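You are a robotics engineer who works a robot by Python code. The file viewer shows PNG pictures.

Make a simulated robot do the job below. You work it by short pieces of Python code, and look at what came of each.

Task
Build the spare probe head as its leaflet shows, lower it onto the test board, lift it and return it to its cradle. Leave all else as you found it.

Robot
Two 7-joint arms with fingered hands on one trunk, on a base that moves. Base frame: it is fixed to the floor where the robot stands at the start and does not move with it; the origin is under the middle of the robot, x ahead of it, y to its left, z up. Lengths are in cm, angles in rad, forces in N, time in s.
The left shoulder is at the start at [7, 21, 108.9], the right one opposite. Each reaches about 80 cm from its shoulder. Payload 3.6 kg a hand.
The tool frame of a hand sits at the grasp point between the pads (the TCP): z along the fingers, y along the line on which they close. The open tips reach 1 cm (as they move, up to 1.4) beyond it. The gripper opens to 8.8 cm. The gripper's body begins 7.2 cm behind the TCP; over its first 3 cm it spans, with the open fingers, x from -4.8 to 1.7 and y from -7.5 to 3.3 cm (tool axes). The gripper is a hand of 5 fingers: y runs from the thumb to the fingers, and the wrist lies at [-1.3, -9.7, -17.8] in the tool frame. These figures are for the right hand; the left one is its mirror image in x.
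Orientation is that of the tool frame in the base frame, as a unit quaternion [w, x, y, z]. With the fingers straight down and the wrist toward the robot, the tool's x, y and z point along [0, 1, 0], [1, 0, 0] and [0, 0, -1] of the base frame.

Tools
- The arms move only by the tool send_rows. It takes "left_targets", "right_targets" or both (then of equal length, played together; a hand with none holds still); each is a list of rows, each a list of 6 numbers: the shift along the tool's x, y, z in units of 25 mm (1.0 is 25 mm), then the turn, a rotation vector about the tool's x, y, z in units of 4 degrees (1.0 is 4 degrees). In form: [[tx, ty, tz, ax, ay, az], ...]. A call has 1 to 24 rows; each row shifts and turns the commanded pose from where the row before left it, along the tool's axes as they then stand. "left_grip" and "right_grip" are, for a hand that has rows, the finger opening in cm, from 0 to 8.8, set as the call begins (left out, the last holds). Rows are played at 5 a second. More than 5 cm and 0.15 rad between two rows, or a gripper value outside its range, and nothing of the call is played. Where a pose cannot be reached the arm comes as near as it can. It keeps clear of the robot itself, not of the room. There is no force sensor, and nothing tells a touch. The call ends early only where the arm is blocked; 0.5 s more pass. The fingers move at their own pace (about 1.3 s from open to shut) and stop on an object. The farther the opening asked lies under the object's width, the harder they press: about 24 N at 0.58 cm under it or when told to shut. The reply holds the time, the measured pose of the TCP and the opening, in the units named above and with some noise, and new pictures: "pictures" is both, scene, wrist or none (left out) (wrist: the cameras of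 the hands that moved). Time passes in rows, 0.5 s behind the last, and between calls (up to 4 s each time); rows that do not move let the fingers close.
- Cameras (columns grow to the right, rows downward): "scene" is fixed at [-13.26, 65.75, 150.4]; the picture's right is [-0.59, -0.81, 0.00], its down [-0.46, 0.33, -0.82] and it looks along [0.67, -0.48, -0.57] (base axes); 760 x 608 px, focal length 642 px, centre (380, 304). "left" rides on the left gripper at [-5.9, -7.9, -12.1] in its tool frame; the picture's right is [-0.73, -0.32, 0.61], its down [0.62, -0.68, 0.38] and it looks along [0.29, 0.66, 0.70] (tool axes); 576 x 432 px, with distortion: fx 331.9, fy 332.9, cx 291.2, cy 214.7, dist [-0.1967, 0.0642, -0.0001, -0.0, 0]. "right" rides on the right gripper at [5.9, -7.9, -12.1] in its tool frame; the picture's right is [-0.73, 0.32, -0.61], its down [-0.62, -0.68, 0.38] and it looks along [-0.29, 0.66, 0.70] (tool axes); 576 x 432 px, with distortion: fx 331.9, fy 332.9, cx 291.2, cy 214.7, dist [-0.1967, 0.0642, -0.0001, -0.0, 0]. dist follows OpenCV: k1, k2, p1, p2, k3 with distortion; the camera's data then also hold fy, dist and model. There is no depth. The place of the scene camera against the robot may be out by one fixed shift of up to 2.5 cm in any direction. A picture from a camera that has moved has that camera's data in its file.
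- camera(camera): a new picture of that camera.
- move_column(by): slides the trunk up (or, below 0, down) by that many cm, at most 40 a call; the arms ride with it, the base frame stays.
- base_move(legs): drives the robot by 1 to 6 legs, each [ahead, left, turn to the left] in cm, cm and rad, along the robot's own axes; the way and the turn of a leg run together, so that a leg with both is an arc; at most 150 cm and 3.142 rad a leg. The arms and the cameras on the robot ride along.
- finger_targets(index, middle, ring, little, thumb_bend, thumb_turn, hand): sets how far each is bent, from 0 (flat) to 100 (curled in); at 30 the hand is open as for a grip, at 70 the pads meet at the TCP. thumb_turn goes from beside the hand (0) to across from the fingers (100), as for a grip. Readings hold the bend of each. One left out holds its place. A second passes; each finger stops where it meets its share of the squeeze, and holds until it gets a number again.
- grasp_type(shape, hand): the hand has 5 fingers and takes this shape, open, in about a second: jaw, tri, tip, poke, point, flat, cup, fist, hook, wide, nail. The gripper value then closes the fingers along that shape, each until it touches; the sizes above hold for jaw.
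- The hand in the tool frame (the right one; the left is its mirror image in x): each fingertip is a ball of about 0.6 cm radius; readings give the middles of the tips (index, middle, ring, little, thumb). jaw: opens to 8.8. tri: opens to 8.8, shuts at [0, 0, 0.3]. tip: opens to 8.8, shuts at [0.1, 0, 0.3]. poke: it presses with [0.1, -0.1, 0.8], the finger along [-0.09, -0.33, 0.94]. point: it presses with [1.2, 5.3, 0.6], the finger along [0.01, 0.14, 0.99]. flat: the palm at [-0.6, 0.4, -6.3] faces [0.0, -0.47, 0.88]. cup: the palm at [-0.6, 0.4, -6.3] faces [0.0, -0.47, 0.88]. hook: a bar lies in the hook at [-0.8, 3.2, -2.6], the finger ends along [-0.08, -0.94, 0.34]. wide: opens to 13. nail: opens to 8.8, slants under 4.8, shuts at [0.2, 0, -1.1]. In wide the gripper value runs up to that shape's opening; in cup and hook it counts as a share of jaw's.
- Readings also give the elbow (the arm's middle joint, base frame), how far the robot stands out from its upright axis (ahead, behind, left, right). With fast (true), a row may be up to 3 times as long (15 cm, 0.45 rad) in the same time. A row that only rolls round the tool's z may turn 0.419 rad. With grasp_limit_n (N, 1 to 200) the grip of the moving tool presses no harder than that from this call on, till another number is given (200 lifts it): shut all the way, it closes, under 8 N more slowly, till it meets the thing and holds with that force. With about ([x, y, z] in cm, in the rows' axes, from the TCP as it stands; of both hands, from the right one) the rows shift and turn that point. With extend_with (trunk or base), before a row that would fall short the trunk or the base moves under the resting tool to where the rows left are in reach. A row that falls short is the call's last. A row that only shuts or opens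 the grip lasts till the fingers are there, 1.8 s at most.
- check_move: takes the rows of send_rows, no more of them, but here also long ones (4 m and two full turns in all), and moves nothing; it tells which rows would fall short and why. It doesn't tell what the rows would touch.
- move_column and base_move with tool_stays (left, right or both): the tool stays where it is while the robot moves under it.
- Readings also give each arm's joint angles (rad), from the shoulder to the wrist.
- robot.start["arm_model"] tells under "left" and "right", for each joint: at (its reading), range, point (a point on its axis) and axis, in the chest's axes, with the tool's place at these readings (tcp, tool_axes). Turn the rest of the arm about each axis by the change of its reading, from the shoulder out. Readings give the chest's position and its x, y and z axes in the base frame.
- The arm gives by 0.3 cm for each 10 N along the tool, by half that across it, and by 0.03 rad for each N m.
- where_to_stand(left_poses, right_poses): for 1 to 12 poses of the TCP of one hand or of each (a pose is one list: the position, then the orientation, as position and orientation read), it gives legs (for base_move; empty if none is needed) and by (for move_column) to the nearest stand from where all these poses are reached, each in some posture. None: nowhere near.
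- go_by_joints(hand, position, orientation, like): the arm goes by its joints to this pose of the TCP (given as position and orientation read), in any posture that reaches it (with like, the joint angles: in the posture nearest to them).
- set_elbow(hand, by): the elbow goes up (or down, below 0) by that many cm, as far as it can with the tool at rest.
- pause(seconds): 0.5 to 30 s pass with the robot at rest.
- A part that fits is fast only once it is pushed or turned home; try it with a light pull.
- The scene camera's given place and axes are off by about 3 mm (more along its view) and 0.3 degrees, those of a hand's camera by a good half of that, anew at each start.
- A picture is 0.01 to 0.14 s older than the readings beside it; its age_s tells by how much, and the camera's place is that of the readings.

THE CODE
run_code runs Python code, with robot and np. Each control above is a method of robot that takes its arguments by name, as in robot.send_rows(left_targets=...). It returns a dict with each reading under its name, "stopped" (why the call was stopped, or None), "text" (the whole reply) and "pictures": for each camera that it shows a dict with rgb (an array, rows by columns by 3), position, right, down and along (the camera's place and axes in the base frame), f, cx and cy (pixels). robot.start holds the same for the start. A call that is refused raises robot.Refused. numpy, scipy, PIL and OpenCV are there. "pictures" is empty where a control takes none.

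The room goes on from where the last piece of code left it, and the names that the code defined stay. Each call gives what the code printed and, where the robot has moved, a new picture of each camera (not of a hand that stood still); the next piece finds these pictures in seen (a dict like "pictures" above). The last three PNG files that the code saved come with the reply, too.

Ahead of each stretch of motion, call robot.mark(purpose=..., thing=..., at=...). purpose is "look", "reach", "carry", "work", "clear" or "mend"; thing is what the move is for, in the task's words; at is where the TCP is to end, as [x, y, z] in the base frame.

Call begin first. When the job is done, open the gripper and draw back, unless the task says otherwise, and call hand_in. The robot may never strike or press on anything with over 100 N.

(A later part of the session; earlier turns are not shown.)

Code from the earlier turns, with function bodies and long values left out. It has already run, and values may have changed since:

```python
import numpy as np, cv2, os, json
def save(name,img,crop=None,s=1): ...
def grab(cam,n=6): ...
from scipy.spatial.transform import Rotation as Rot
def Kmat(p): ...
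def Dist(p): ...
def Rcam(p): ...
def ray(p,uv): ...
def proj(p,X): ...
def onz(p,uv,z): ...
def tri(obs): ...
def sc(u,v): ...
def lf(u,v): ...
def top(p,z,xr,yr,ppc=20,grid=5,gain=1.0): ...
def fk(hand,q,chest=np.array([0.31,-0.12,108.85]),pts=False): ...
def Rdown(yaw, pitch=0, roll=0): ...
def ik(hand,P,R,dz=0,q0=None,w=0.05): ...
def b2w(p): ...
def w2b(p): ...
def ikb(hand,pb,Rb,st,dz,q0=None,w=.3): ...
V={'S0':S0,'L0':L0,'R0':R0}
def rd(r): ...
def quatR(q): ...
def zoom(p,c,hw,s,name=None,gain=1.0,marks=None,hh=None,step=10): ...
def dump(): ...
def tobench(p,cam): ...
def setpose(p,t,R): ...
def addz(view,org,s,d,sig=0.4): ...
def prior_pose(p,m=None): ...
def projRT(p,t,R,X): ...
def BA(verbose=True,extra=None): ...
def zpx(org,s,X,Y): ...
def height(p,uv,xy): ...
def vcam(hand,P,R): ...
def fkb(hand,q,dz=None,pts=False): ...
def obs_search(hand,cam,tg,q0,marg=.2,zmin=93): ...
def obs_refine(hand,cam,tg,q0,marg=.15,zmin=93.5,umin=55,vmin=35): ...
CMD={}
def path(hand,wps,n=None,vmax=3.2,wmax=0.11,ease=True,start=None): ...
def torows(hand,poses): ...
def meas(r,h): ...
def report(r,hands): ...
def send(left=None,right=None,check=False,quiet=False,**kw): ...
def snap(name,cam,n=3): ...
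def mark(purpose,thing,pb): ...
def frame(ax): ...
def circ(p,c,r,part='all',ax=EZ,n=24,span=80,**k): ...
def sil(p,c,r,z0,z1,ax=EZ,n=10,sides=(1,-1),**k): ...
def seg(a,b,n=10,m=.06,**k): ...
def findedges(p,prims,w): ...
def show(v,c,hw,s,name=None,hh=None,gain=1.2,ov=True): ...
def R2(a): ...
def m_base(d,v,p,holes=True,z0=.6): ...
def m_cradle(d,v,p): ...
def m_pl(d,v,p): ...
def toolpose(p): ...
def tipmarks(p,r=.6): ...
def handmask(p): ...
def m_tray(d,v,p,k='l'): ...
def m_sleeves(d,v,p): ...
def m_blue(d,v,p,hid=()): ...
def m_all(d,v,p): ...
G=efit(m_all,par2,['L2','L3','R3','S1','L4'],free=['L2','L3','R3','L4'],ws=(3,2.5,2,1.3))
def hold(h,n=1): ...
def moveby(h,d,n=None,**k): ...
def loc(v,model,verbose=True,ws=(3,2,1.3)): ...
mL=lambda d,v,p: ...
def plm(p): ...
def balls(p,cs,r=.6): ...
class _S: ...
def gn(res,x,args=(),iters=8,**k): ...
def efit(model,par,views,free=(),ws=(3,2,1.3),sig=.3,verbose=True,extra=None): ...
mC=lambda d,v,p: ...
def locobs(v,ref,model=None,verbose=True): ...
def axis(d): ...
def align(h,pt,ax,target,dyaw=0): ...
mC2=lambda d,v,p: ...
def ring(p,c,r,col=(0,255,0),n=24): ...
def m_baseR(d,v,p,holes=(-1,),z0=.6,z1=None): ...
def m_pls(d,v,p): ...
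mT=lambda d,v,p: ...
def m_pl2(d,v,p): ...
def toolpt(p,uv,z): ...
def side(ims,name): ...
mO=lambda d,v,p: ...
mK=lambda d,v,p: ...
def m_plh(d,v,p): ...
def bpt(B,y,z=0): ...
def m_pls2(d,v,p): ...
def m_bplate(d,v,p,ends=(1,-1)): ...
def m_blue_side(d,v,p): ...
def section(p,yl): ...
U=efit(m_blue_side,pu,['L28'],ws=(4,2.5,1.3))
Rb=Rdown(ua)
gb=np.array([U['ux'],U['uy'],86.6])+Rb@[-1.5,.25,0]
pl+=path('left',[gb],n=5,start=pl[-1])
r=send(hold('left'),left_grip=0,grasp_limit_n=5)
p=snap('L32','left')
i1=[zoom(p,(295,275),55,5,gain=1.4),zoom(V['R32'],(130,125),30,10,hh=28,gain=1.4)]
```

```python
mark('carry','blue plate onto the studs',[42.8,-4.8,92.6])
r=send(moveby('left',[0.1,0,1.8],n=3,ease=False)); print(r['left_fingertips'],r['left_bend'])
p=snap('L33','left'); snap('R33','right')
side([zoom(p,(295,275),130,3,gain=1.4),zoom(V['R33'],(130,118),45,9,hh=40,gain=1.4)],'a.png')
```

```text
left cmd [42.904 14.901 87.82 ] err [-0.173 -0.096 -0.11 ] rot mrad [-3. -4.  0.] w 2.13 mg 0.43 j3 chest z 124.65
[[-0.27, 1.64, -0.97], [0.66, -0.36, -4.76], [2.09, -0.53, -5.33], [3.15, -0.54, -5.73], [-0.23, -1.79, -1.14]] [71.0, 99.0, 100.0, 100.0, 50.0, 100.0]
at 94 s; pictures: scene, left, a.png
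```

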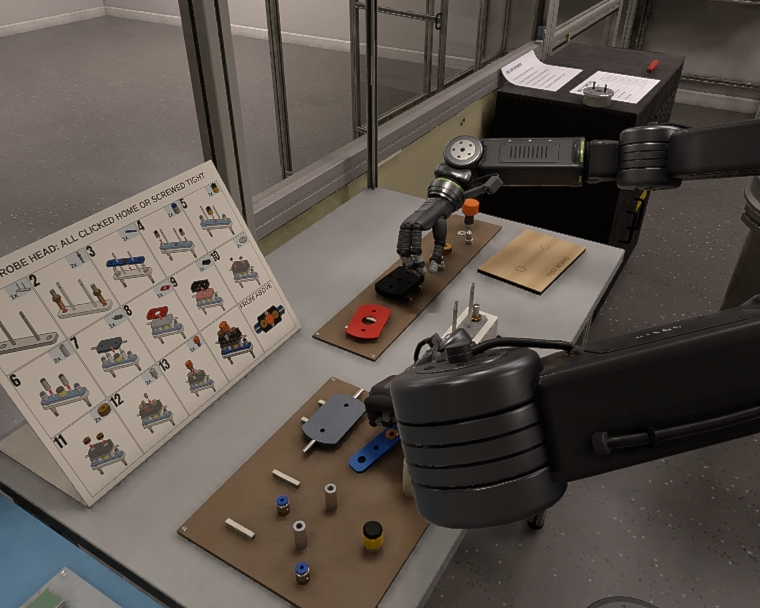

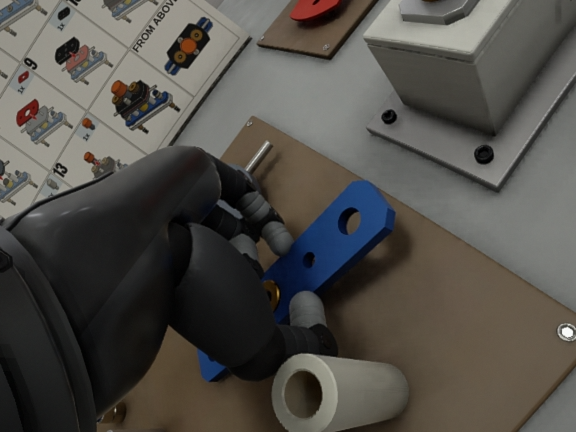

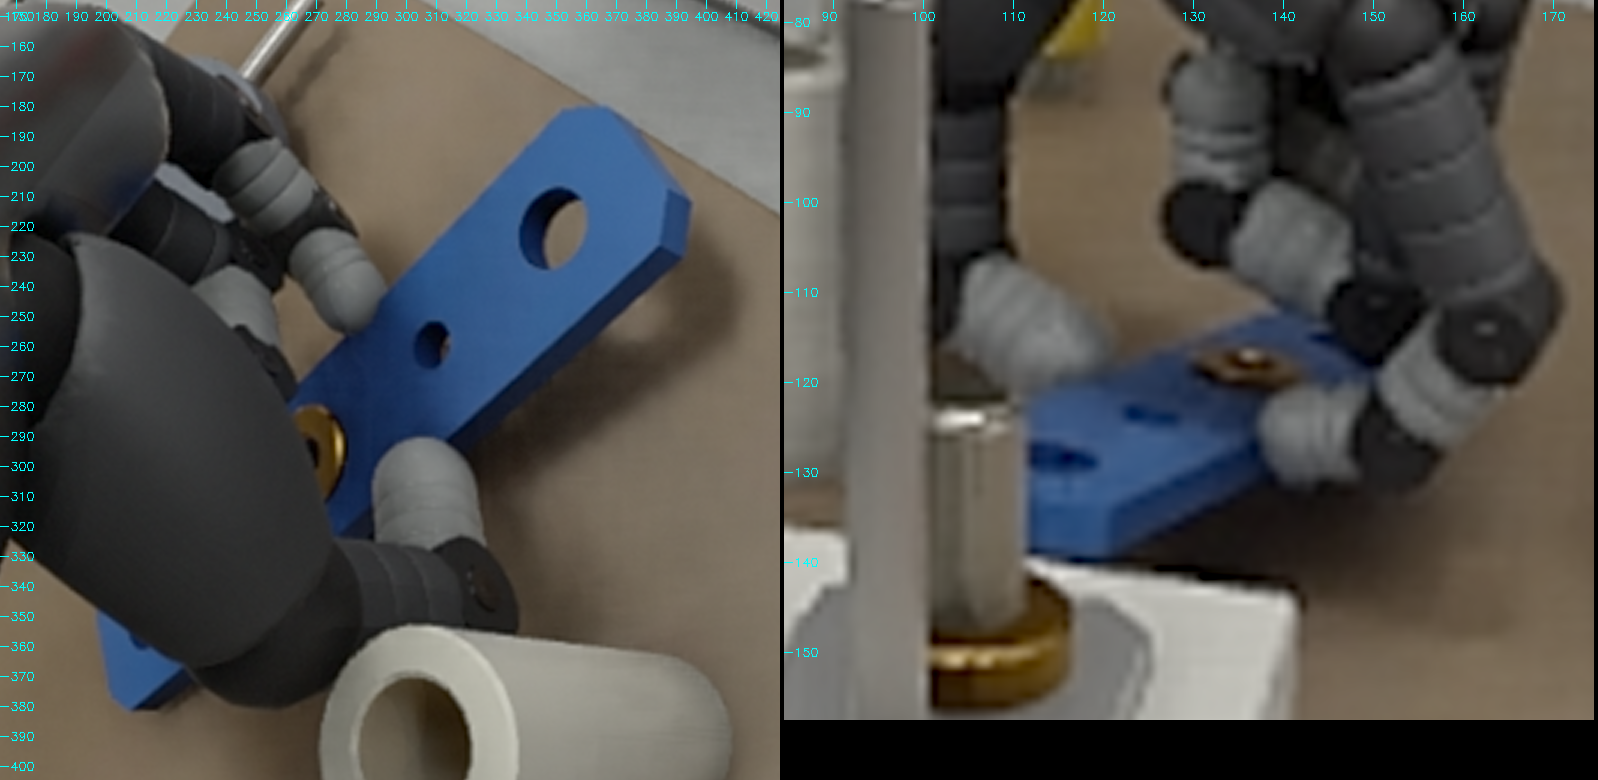

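```python
def blue_fit(views,init,free=(),extra_model=None,ws=(6,4,2.5,1.3),**kw):
    pu={k:(G[k],0) for k in G}; pu.update(ux=(init['ux'],.5),uy=(init['uy'],.5),uz=(init['uz'],.5),ua=(init['ua'],.1),up=(init.get('up',0),.1),ur=(init.get('ur',0),.1))
    return efit(lambda d,v,p:m_blue(d,v,p)+(extra_model(d,v,p) if extra_model else []),pu,views,free=free,ws=ws,**kw)
P,R=loc('L33',mO); locobs('R33','R8',mO)
U3=blue_fit(['L33','R33'],dict(ux=42.99,uy=16.35,uz=88.45,ua=-.287,ur=-.18))
r=send(hold('left'),left_grip=0,grasp_limit_n=14); print(r['left_fingertips'],r['left_bend'])
r=send(moveby('left',[0.0,0,1.3],n=3)); print(r['left_fingertips'],r['left_bend'])
p=snap('L34','left'); snap('R34','right')
side([zoom(p,(295,275),130,3,gain=1.4),zoom(V['R34'],(130,110),45,9,hh=40,gain=1.4),show('L33',(295,275),130,2)],'a.png')
```

```text
L33 n44 med0.22
   L33 dpose [ 0.122 -0.115 -0.03 ] [-1.5  1.1 -0.1]
   tool [42.821 14.769 87.63 ] -cmd [-0.083 -0.132 -0.19 ] [-5.5 -2.   0.7]
R33 n89 med0.15
   R33 dpose [0.006 0.013 0.026] [ 0.6  0.6 -0.1]
   tool [ 53.774 -12.624  95.189] -cmd [-0.315  0.081  0.175] [-3.1 -1.2  0.4]
L33 n45 med0.23 | R33 n93 med0.27
  ux=43.016(7) uy=16.301(4) uz=88.401(5) ua=-0.294(2) up=-0.001(5) ur=-0.172(1)
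left cmd [42.904 14.901 87.82 ] err [-0.156 -0.081 -0.1  ] rot mrad [-4. -2.  0.] w 2.01 mg 0.43 j3 chest z 124.65
[[-0.27, 1.65, -0.96], [0.71, -0.2, -4.84], [2.12, -0.35, -5.57], [3.07, -0.39, -5.89], [-0.23, -1.79, -1.14]] [71.0, 100.0, 100.0, 100.0, 50.0, 100.0]
left cmd [42.904 14.901 89.12 ] err [-0.032  0.008  0.   ] rot mrad [-4. -2.  0.] w 2.0 mg 0.43 j3 chest z 124.65
[[-0.21, 1.62, -1.04], [0.71, -0.2, -4.84], [2.12, -0.35, -5.57], [3.07, -0.39, -5.89], [-0.23, -1.79, -1.14]] [71.0, 100.0, 100.0, 100.0, 50.0, 100.0]
at 96 s; pictures: scene, left, a.png
```

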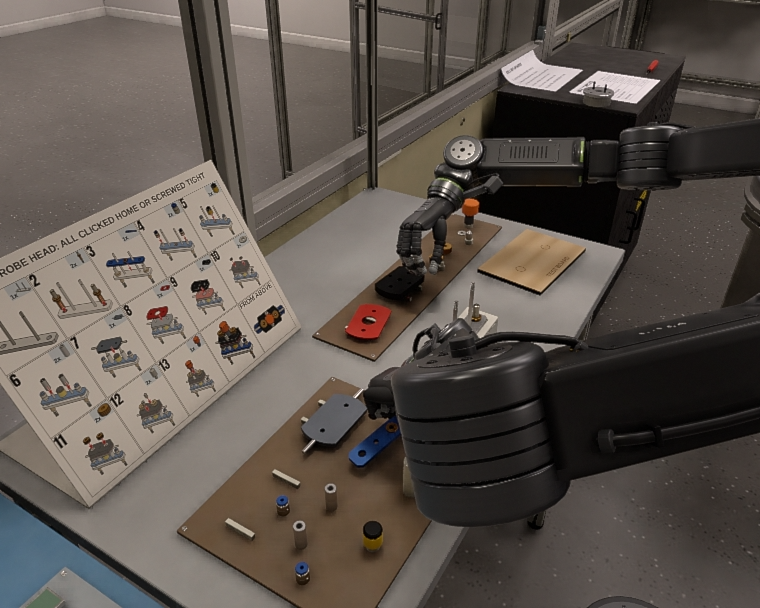

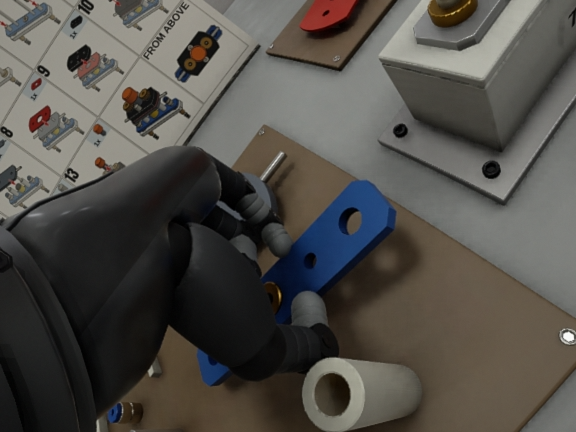

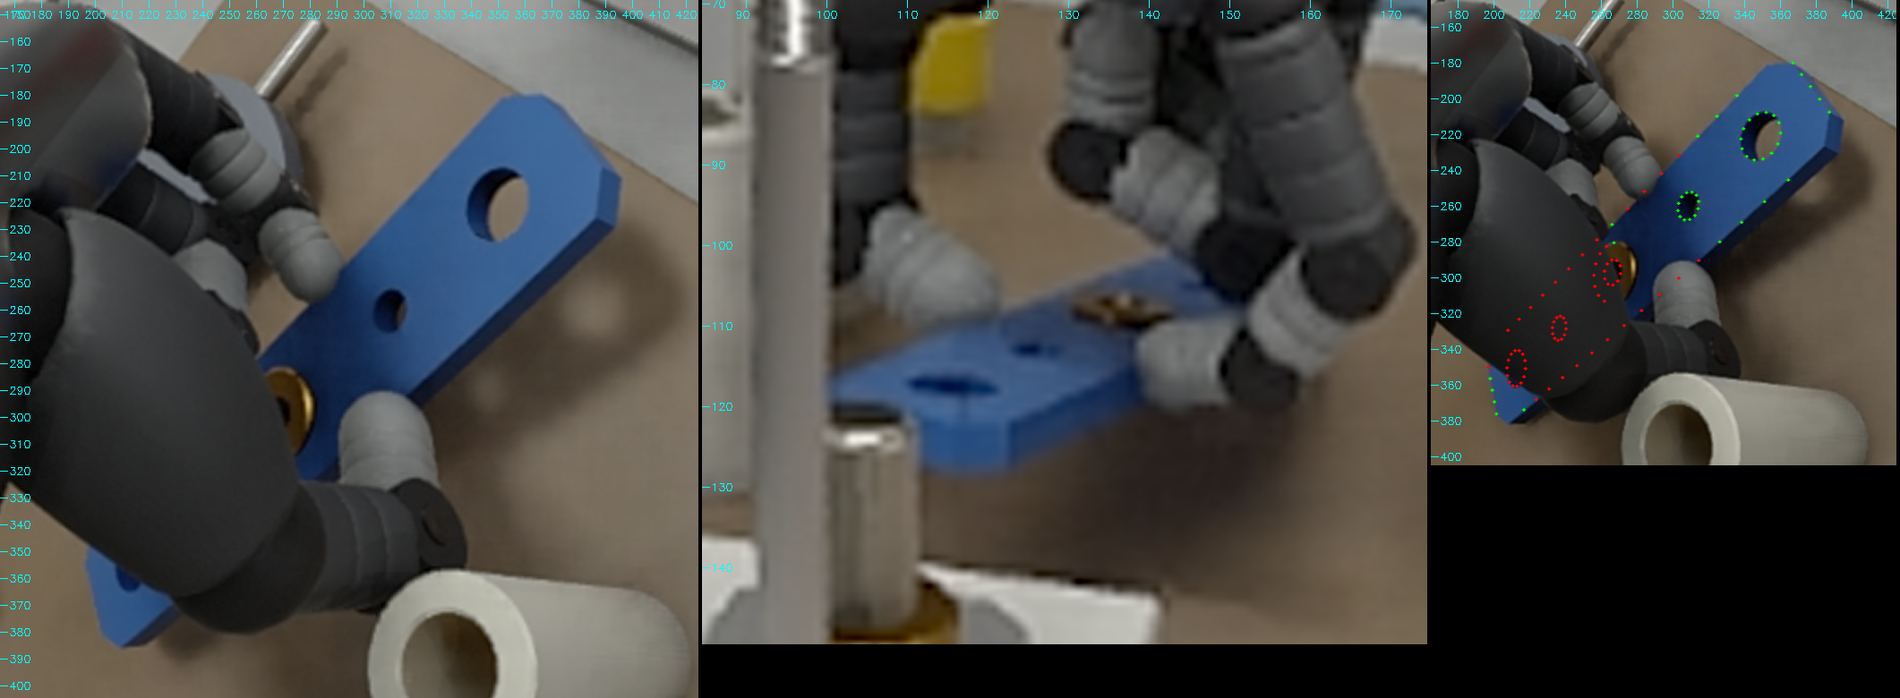

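```python
P,R=loc('L34',mO); locobs('R34','R8',mO)
U4=blue_fit(['L34','R34'],dict(U3,uz=U3['uz']+1.4,ux=U3['ux']+.08))
def upose(d): return np.array([d['ux'],d['uy'],d['uz']]),Rot.from_euler('ZYX',[d['ua'],d.get('up',0),d.get('ur',0)]).as_matrix()
def place(h,obj,tgt,frm=None):
    """commanded pose that takes object pose obj=(c,R) to tgt=(c,R)"""
    P,R=frm or CMD[h]; Q=tgt[1]@obj[1].T; return (tgt[0]+Q@(P-obj[0]),Q@R)
c4,R4=upose(U4); print('in tool',(c4-P)@R,Rot.from_matrix(R.T@R4).as_euler('ZYX'))
BASE=dict(bx=42.80,by=-3.345,bz=91.83,ba=.008)
T1=place('left',(c4,R4),(np.array([BASE['bx'],BASE['by'],101.1]),R2(BASE['ba'])),frm=(P,R)); print(T1[0])
Rm=Rot.from_matrix([CMD['left'][1],T1[1]]).mean().as_matrix()
pl=path('left',[([43.1,14.8,95],None),([43,11.5,100.5],Rm),([42.9,3,102.3],T1[1]),(T1[0]+[0,.5,1.0],T1[1]),T1],n=22)
send(pl,check=True)
```

```text
L34 n44 med0.15
   L34 dpose [ 0.12  -0.079 -0.062] [-1.   0.5  0. ]
   tool [42.908 14.835 88.949] -cmd [ 0.004 -0.066 -0.171] [-5.4 -1.   0.3]
R34 n89 med0.15
   R34 dpose [0.009 0.038 0.031] [-0.3  0.5 -0.1]
   tool [ 53.779 -12.608  95.185] -cmd [-0.31   0.097  0.172] [-4.  -1.4  0.4]
L34 n50 med0.20 | R34 n93 med0.27
  ux=42.995(5) uy=16.392(4) uz=89.675(5) ua=-0.257(1) up=-0.043(4) ur=-0.162(1)
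in tool [ 1.514 -0.356 -0.735] [1.541 0.041 2.985]
[ 43.092  -4.731 100.124]
every row is in reach
left fingertips at the last pose, as now bent (base frame): [[43.2, 12.4, 101.0], [41.6, 12.1, 105.1], [41.0, 13.3, 105.9], [40.6, 14.1, 106.5], [40.1, 11.2, 101.3]]
at 96 s; pictures: scene
```

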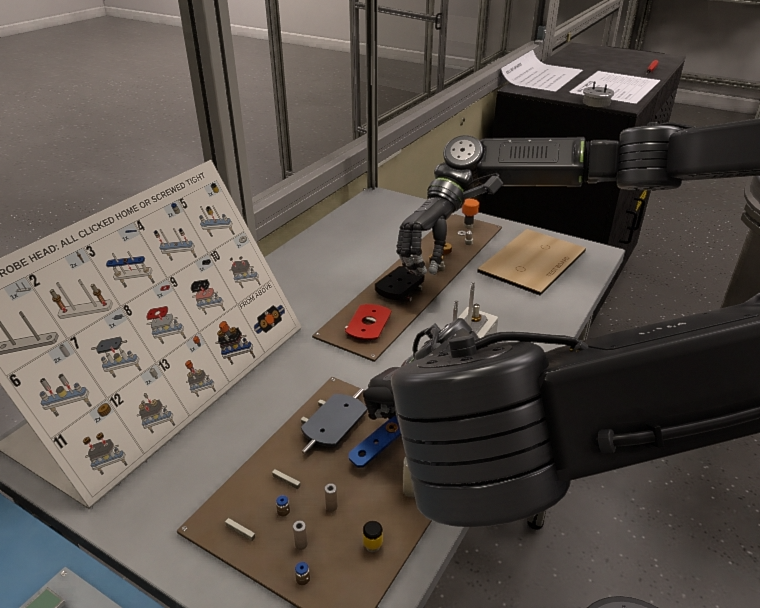

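```python
r=send(pl); print(r['left_fingertips'])
snap('L35','left'); snap('R35','right'); snap('S35','scene')
P,R=loc('L35',mO); locobs('R35','R18',mO)
side([zoom(V['L35'],(320,290),140,3,gain=1.3),zoom(V['R35'],(80,110),80,5,hh=90,gain=1.4),zoom(V['S35'],(465,290),40,7,gain=1.4)],'a.png')
```

```text
left cmd [ 43.092  -4.731 100.124] err [ 0.004  0.115 -0.034] rot mrad [-4.  3. -5.] w 1.96 mg 0.16 j6 chest z 124.83
[[-0.24, 1.51, -1.03], [0.74, -0.23, -4.99], [2.12, -0.35, -5.57], [3.07, -0.39, -5.89], [-0.23, -1.79, -1.14]]
L35 n48 med0.09
   L35 dpose [0.029 0.016 0.015] [-0.5  1.8 -0.5]
   tool [ 43.054  -4.717 100.163] -cmd [-0.038  0.013  0.039] [-6.1  3.  -5.1]
R35 n89 med0.17
   R35 dpose [ 0.006 -0.035 -0.037] [1.7 0.6 0.3]
   tool [ 53.782 -12.712  95.163] -cmd [-0.307 -0.007  0.15 ] [-2.8 -1.7  0.3]
at 101 s; pictures: scene, left, a.png
```

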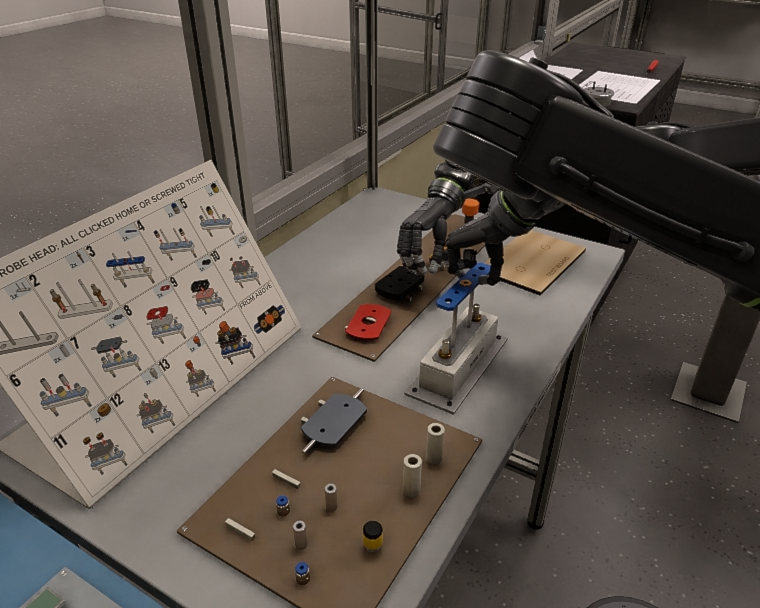

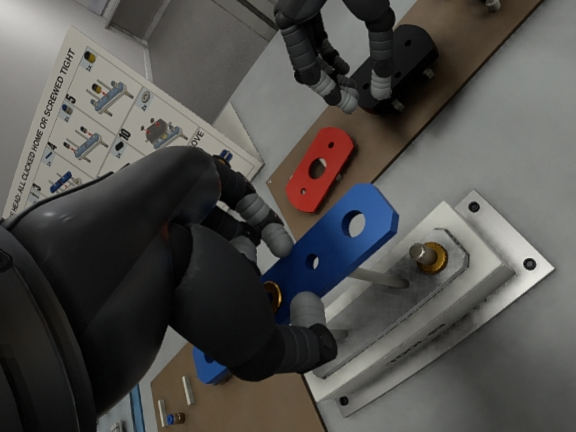

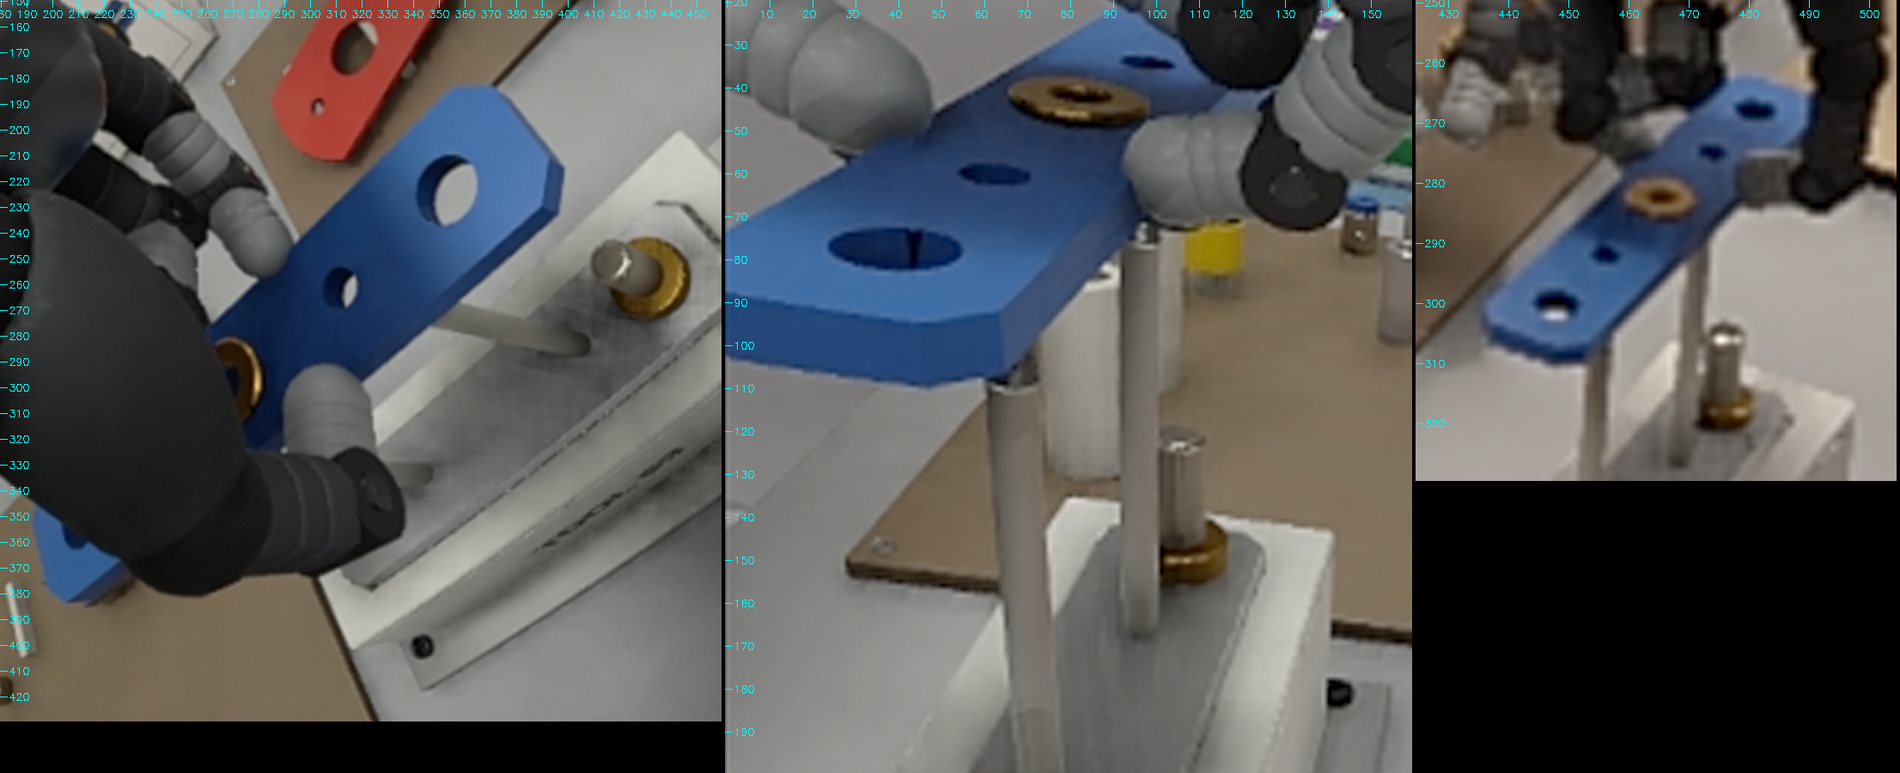

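```python
def hide(p,prims,boxes,pad=.12):
    """zero the weight of points whose line of sight passes through a box (c,R,half)"""
    for q in prims:
        w=np.full(len(q['P']),q.get('wt',1),float)
        for c,R,h in boxes:
            o=(p['position']-c)@R; e=(q['P']-c)@R; d=e-o; h=np.array(h)+pad
            with np.errstate(divide='ignore',invalid='ignore'):
                t1=(-h-o)/d; t2=(h-o)/d
            tn=np.minimum(t1,t2).max(1); tf=np.maximum(t1,t2).min(1)
            w[(tn<tf)&(tn<1)&(tf>0)&(tf<1.0)]=0
        q['wt']=w
    return prims
def bluebox(d):
    c,R=upose(d); return (c-R[:,2]*.28,R,(1.31,6.8,.28))
def m_studs(d,v,p,z0=.6,z1=6.45,top=True,nomask=0):
    c=np.array([d['bx'],d['by'],d['bz']]); R=Rot.from_euler('ZYX',[d['ba'],d.get('bp',0),d.get('br',0)]).as_matrix(); o=[]; ax=R[:,2]
    for s in (1,-1):
        if z1>z0: o.append(sil(p,c+R@[0,s*2.8,0],.292,z0,z1,ax=ax,n=14,nomask=nomask))
        o.append(sil(p,c+R@[0,s*2.8,0],.29,6.75,7.7,ax=ax,n=5,wt=.6,nomask=nomask))
        if top: o.append(circ(p,c+R@[0,s*2.8,7.92],.22,'back',ax=ax,n=5,span=40,wt=.5,nomask=nomask))
    return o
def m_blue2(d,v,p):
    o=m_blue(d,v,p); c,R=upose(d); cl=R.T@(p['position']-c)
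    for s in (1,-1):
        if cl[0]*s>1.4: o.append(seg(c+R@[s*1.31,-6,-.56],c+R@[s*1.31,6,-.56],16))
        if cl[1]*s>7: o.append(seg(c+R@[-.8,s*6.8,-.56],c+R@[.8,s*6.8,-.56],6))
    return o
def fit_blue_studs(views,init,free,ws=(4,2.5,1.3),z0=.6):
    pu={k:(G[k],0) for k in G}; pu.update(ux=(init['ux'],.5),uy=(init['uy'],.5),uz=(init['uz'],.5),ua=(init['ua'],.1),up=(init.get('up',0),.1),ur=(init.get('ur',0),.1))
    pu.update(bx=(BASE['bx'],.05),by=(BASE['by'],.05),bz=(91.83,.005),ba=(BASE['ba'],.008))
    def mod(d,v,p): return m_blue2(d,v,p)+hide(p,m_studs(d,v,p,z0=z0)+m_cradle(d,v,p)+m_tray(d,v,p),[bluebox(d)])
    d=efit(mod,pu,views,free=free,ws=ws); c,R=upose(d)
    for s,nm in ((1,'L'),(-1,'R')): print(nm,'hole bottom - stud tip',c+R@[0,s*2.8,-.56]-bpt(d,s*2.8,7.97))
    return d
V['S35']['prior']=V['S1']['prior']
D=fit_blue_studs(['L35','R35','S35'],dict(ux=42.78,uy=-3.33,uz=101.1,ua=.0),['L35','R35','S35'])
side([show('L35',(330,280),130,3),show('R35',(75,110),75,5,hh=90),show('S35',(465,300),40,7,hh=55)],'a.png')
```

```text
L35 n109 med0.17 | R35 n245 med0.21 | S35 n299 med0.13
  bx=42.801(8) by=-3.239(13) bz=91.830(5) ba=0.008(1) ux=42.817(11) uy=-3.319(12) uz=101.115(10) ua=-0.015(1) up=-0.022(3) ur=0.033(1)
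   L35 dpose [ 0.017 -0.013  0.006] [ 0.5  1.2 -0.1]
   R35 dpose [ 0.03  -0.028 -0.041] [ 1.5  2.1 -0. ]
   S35 dpose [-0.053 -0.074  0.095] [1.1 0.2 1.1]
L hole bottom - stud tip [ 0.091 -0.063  0.848]
R hole bottom - stud tip [-0.035 -0.06   0.664]
at 101 s; pictures: a.png
```

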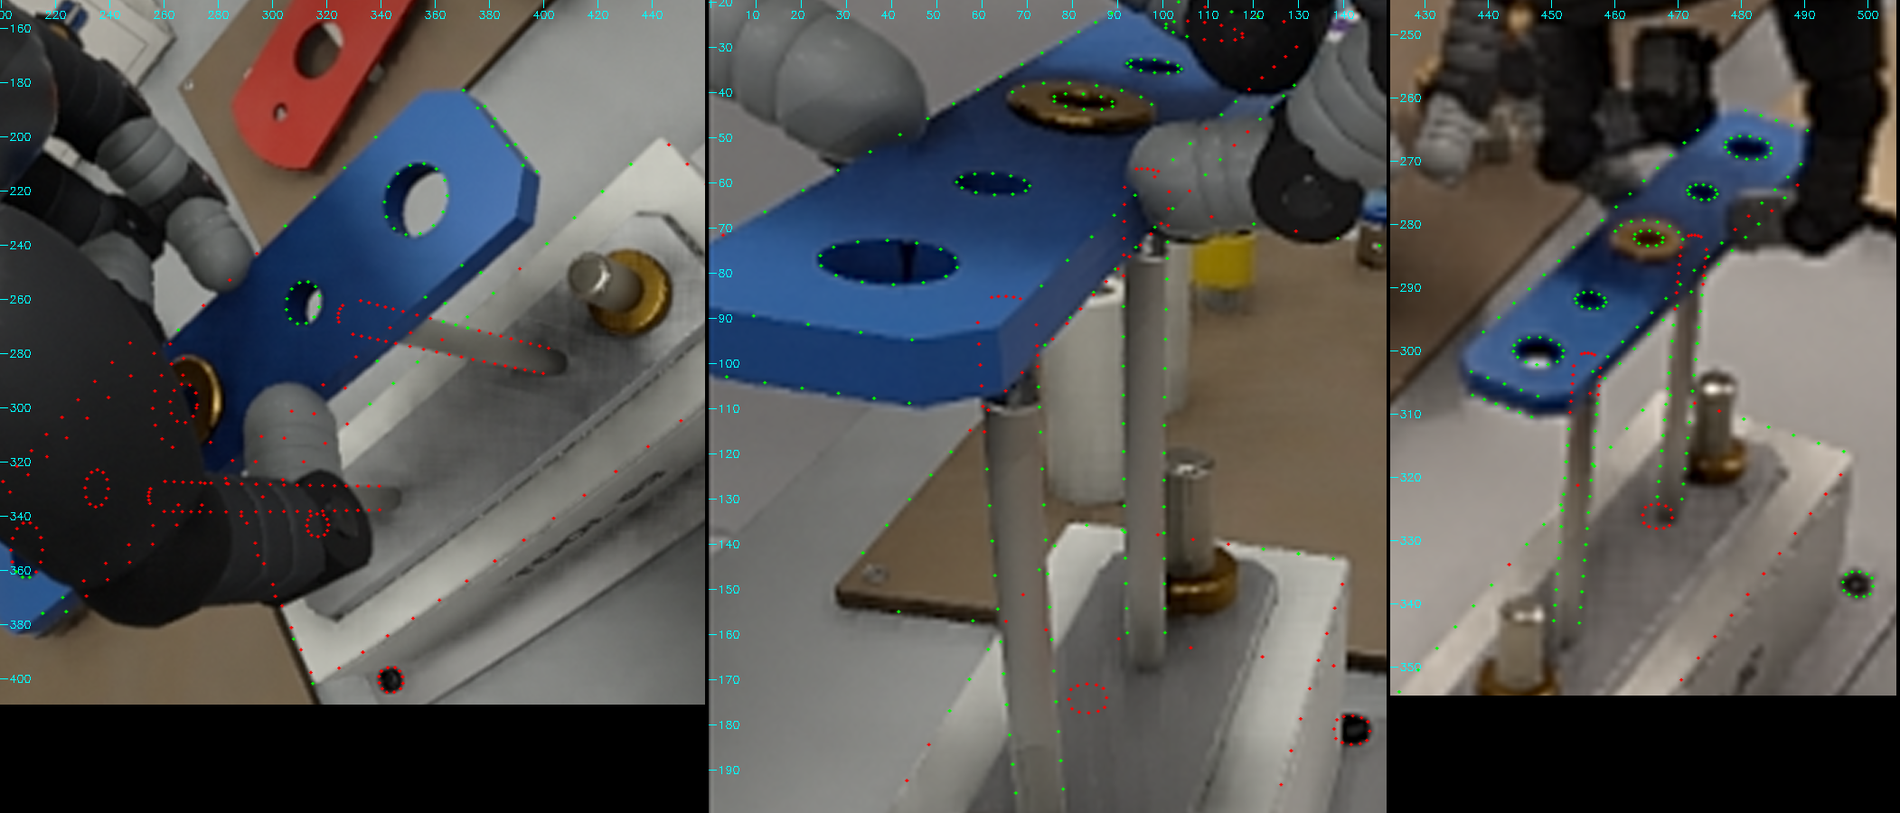

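```python
def handmask(p):
    g=cv2.GaussianBlur(p['rgbf'],(0,0),1); mx=g.max(2); sat=mx-g.min(2)
    m=((mx<72)&(sat<12)).astype(np.uint8)
    if p['cam']=='left': m[:,348:]=0; m[:140]=0; m[388:,120:]=0
    else: m[:,:234]=0; m[:138]=0; m[388:,:460]=0
    m=cv2.morphologyEx(m,cv2.MORPH_OPEN,cv2.getStructuringElement(cv2.MORPH_ELLIPSE,(15,15)))
    n,lab=cv2.connectedComponents(m); seeds=[(200,270),(100,280),(30,330),(240,300)]
    poly=np.array([(0,228),(60,190),(115,172),(170,145),(205,146),(222,175),(222,215),(250,270),(270,310),(240,345),(168,315),(150,365),(95,420),(95,432),(0,432)])
    if p['cam']=='right': seeds=[(582-x,y) for x,y in seeds]; poly=np.c_[582-poly[:,0],poly[:,1]]
    M=np.isin(lab,[lab[y,x] for x,y in seeds if lab[y,x]>0]).astype(np.uint8); cv2.fillPoly(M,[poly.astype(np.int32)],1)
    if 'rd' in p:
        for i,t in enumerate(tipmarks(p,.8)):
            if i in(0,1,4): cv2.fillConvexPoly(M,t.round().astype(np.int32),1)
    return cv2.dilate(M,np.ones((5,5),np.uint8))>0
for v in ('L35','R35'): V[v]['mask']=handmask(V[v])
D=fit_blue_studs(['L35','R35','S35'],D,['L35','R35','S35'],ws=(3,2,1.3),z0=.3)
D_=fit_blue_studs(['L35','R35'],D,['L35','R35'],ws=(2,1.3),z0=.3)
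show('L35',(370,280),100,6,'a.png')
```

```text
L35 n135 med0.17 | R35 n244 med0.21 | S35 n299 med0.13
  bx=42.798(7) by=-3.244(10) bz=91.830(5) ba=0.007(1) ux=42.814(10) uy=-3.319(12) uz=101.114(10) ua=-0.015(1) up=-0.020(3) ur=0.033(1)
   L35 dpose [ 0.013 -0.013  0.003] [ 0.5  1.1 -0.2]
   R35 dpose [ 0.027 -0.026 -0.04 ] [1.5 1.9 0. ]
   S35 dpose [-0.065 -0.065  0.078] [ 1. -0.  1.]
L hole bottom - stud tip [ 0.088 -0.059  0.846]
R hole bottom - stud tip [-0.032 -0.055  0.663]
L35 n135 med0.16 | R35 n245 med0.20
  bx=42.797(8) by=-3.240(11) bz=91.830(5) ba=0.007(1) ux=42.811(12) uy=-3.315(13) uz=101.116(12) ua=-0.015(1) up=-0.025(3) ur=0.033(1)
   L35 dpose [ 0.007 -0.009  0.009] [ 0.3  0.9 -0. ]
   R35 dpose [ 0.028 -0.026 -0.037] [1.4 1.9 0. ]
L hole bottom - stud tip [ 0.087 -0.059  0.848]
R hole bottom - stud tip [-0.031 -0.055  0.665]
at 101 s; pictures: a.png
```

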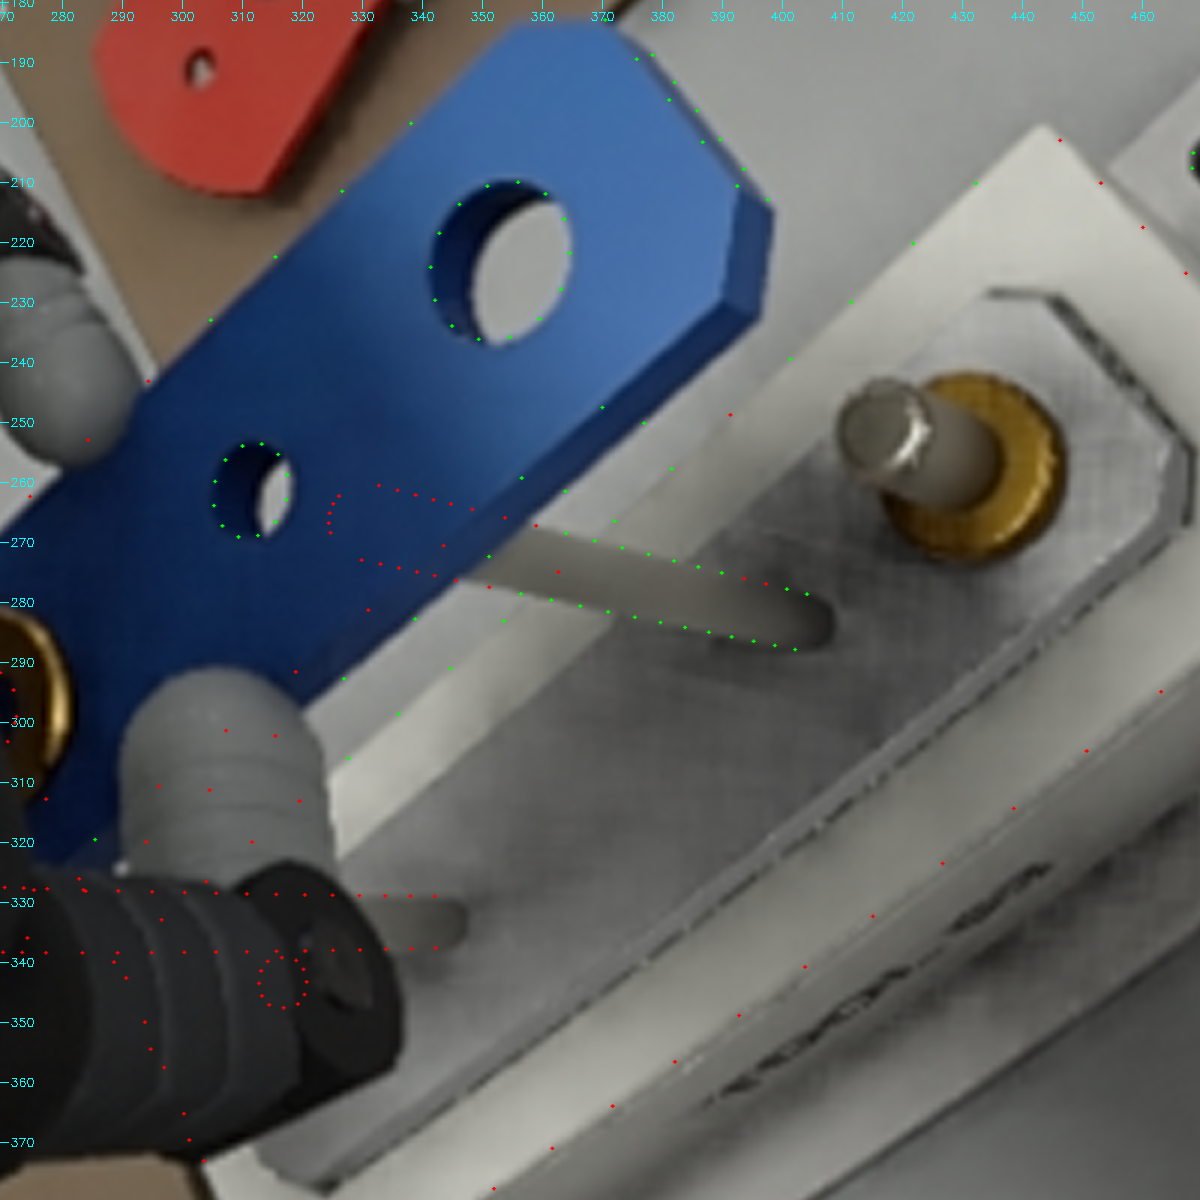

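```python
BASE.update(bx=D['bx'],by=D['by'],ba=D['ba'])
T1=place('left',upose(D),(np.array([BASE['bx'],BASE['by'],99.8+.56+.15]),R2(BASE['ba'])))
r=send(path('left',[T1],n=3))
snap('L36','left'); snap('R36','right')
loc('L36',mO,False); locobs('R36','R35',mO,False)
D=fit_blue_studs(['L36','R36'],dict(ux=BASE['bx'],uy=BASE['by'],uz=100.5,ua=BASE['ba']),['L36','R36'],z0=.3)
side([show('L36',(330,270),90,4),show('R36',(75,110),75,5,hh=70)],'a.png')
```

```text
left cmd [43.087 -4.681 99.56 ] err [-0.042  0.021  0.14 ] rot mrad [ 2. -1. -1.] w 1.96 mg 0.17 j6 chest z 124.83
L36 n131 med0.17 | R36 n239 med0.21
  bx=42.804(8) by=-3.236(11) bz=91.830(5) ba=0.007(1) ux=42.832(11) uy=-3.214(13) uz=100.602(12) ua=0.006(1) up=-0.007(3) ur=0.011(1)
   L36 dpose [-0.015 -0.02   0.072] [ 3.2 -0.3 -4.9]
   R36 dpose [0.007 0.024 0.002] [-0.4  0.3 -0.1]
L hole bottom - stud tip [0.037 0.028 0.272]
R hole bottom - stud tip [0.027 0.028 0.212]
at 102 s; pictures: scene, left, a.png
```

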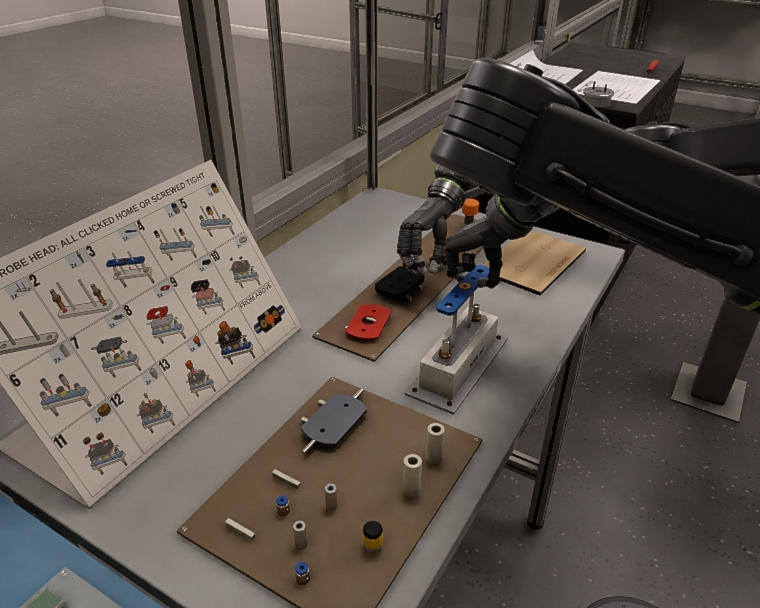

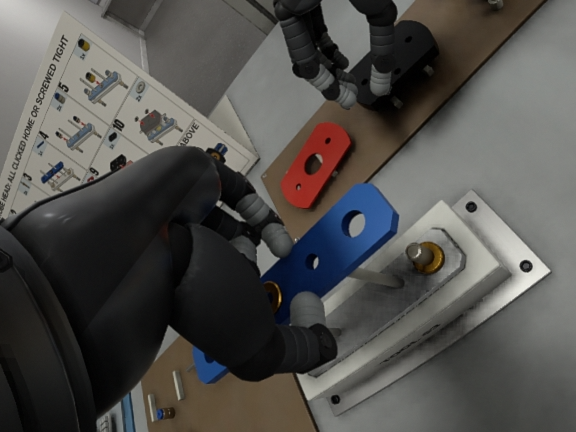

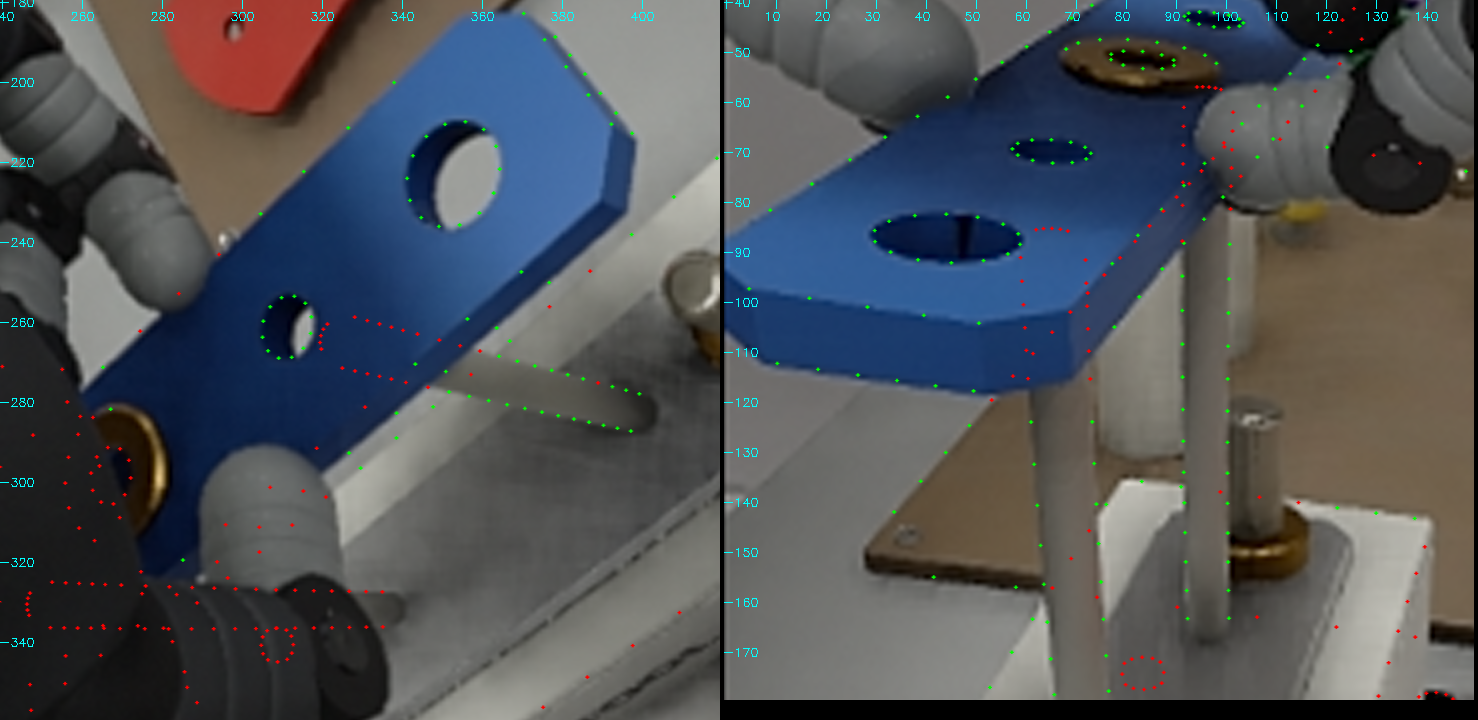

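```python
r=send(path('left',[CMD['left'][0]+[-.03,-.025,-.3],CMD['left'][0]+[-.03,-.025,-2.2]],n=7))
snap('L37','left'); snap('R37','right'); snap('S37','scene'); V['S37']['prior']=V['S1']['prior']
loc('L37',mO); locobs('R37','R35',mO,False)
D=fit_blue_studs(['L37','R37'],dict(D,uz=D['uz']-2.25),['L37','R37'],z0=.3)
side([show('L37',(320,270),100,3),show('R37',(80,100),80,4,hh=95,ov=False),zoom(V['S37'],(465,295),40,8,gain=1.4)],'a.png')
```

```text
left cmd [43.057 -4.706 97.36 ] err [ 0.027 -0.067  0.03 ] rot mrad [ 1. -2. -1.] w 1.96 mg 0.19 j6 chest z 124.83
L37 n34 med0.07
   L37 dpose [ 0.086  0.064 -0.011] [-1.2  0.  -0.8]
   tool [43.073 -4.674 97.368] -cmd [0.016 0.033 0.008] [ 0.1 -2.1 -0.4]
L37 n120 med0.20 | R37 n218 med0.25
  bx=42.800(9) by=-3.252(12) bz=91.828(5) ba=0.006(2) ux=42.781(11) uy=-3.251(11) uz=98.308(9) ua=0.018(1) up=-0.005(4) ur=0.004(1)
   L37 dpose [0.078 0.053 0.008] [-1.  -0.1  0.2]
   R37 dpose [-0.024 -0.004 -0.004] [ 0.3 -1.3 -0. ]
L hole bottom - stud tip [-0.048  0.003 -2.039]
R hole bottom - stud tip [ 0.017  0.003 -2.062]
at 104 s; pictures: scene, left, a.png
```

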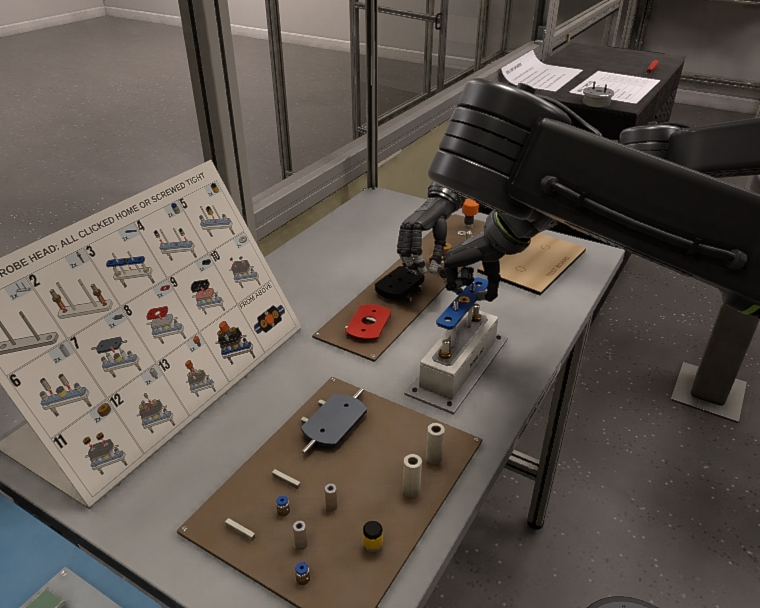

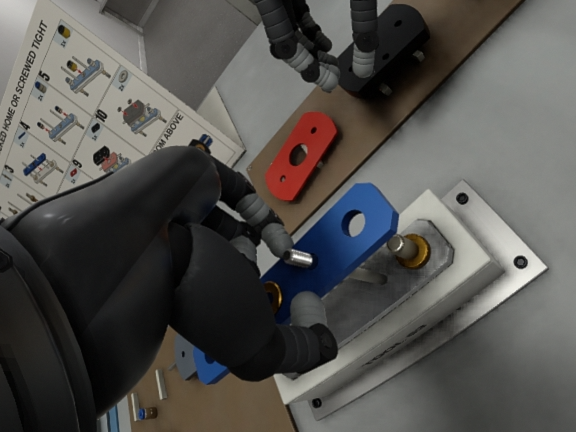

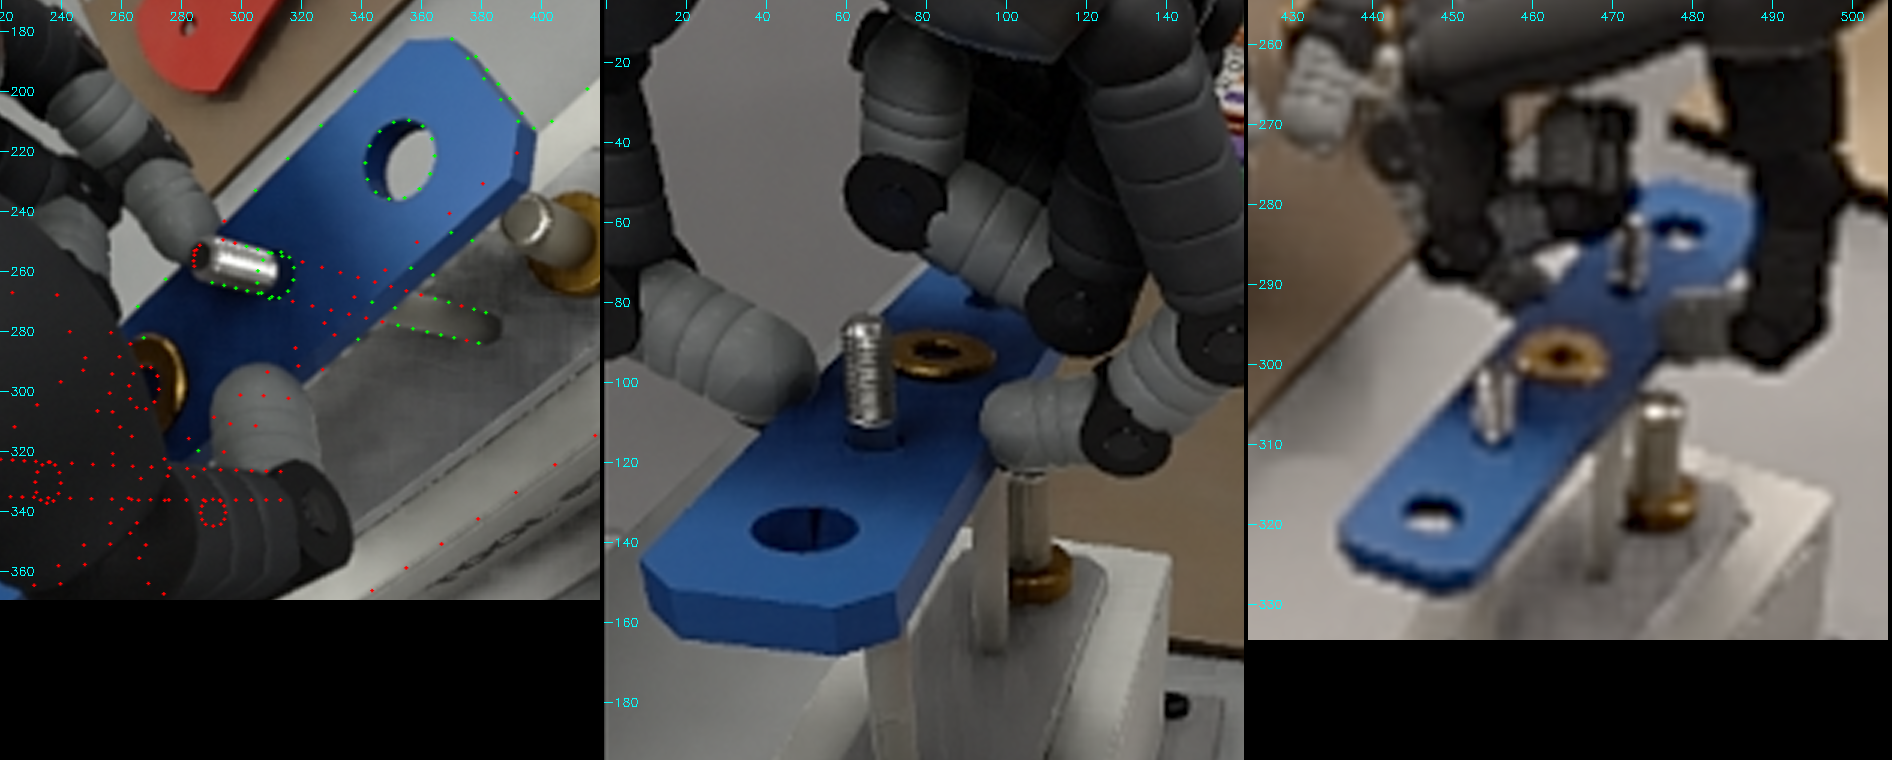

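```python
r=send(path('left',[CMD['left'][0]+[.0,0,-3.0],CMD['left'][0]+[.0,0,-4.0]],n=9)); print(r['left_fingertips'])
snap('L38','left'); snap('R38','right'); snap('S38','scene'); V['S38']['prior']=V['S1']['prior']
loc('L38',mO); locobs('R38','R35',mO,False)
D=fit_blue_studs(['L38','R38'],dict(D,uz=D['uz']-4.0),['L38','R38'],z0=3)
side([show('L38',(320,250),110,3,ov=False),show('R38',(80,140),80,4,hh=120,ov=False),zoom(V['S38'],(465,315),40,7,gain=1.4)],'a.png')
```

```text
left cmd [43.057 -4.706 93.36 ] err [ 0.065  0.101 -0.08 ] rot mrad [ 1. -2. -1.] w 1.94 mg 0.22 j6 chest z 125.05
[[-0.24, 1.51, -1.03], [0.74, -0.23, -4.99], [2.12, -0.35, -5.57], [3.07, -0.39, -5.89], [-0.23, -1.79, -1.14]]
L38 n29 med0.09
   L38 dpose [0.061 0.078 0.065] [ 1.4 -0.4 -1.1]
   tool [43.034 -4.63  93.334] -cmd [-0.023  0.076 -0.026] [ 1.4 -3.5 -0. ]
L38 n93 med0.16 | R38 n203 med0.24
  bx=42.750(12) by=-3.194(14) bz=91.830(5) ba=0.020(2) ux=42.754(10) uy=-3.201(10) uz=94.303(10) ua=0.011(1) up=-0.005(5) ur=0.056(1)
   L38 dpose [0.042 0.115 0.1  ] [-1.  -0.7 -0.2]
   R38 dpose [ 0.007 -0.023 -0.026] [ 1.4  0.6 -0.1]
L hole bottom - stud tip [ 0.031  0.021 -5.9  ]
R hole bottom - stud tip [-0.017  0.029 -6.213]
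at 106 s; pictures: scene, left, a.png
```

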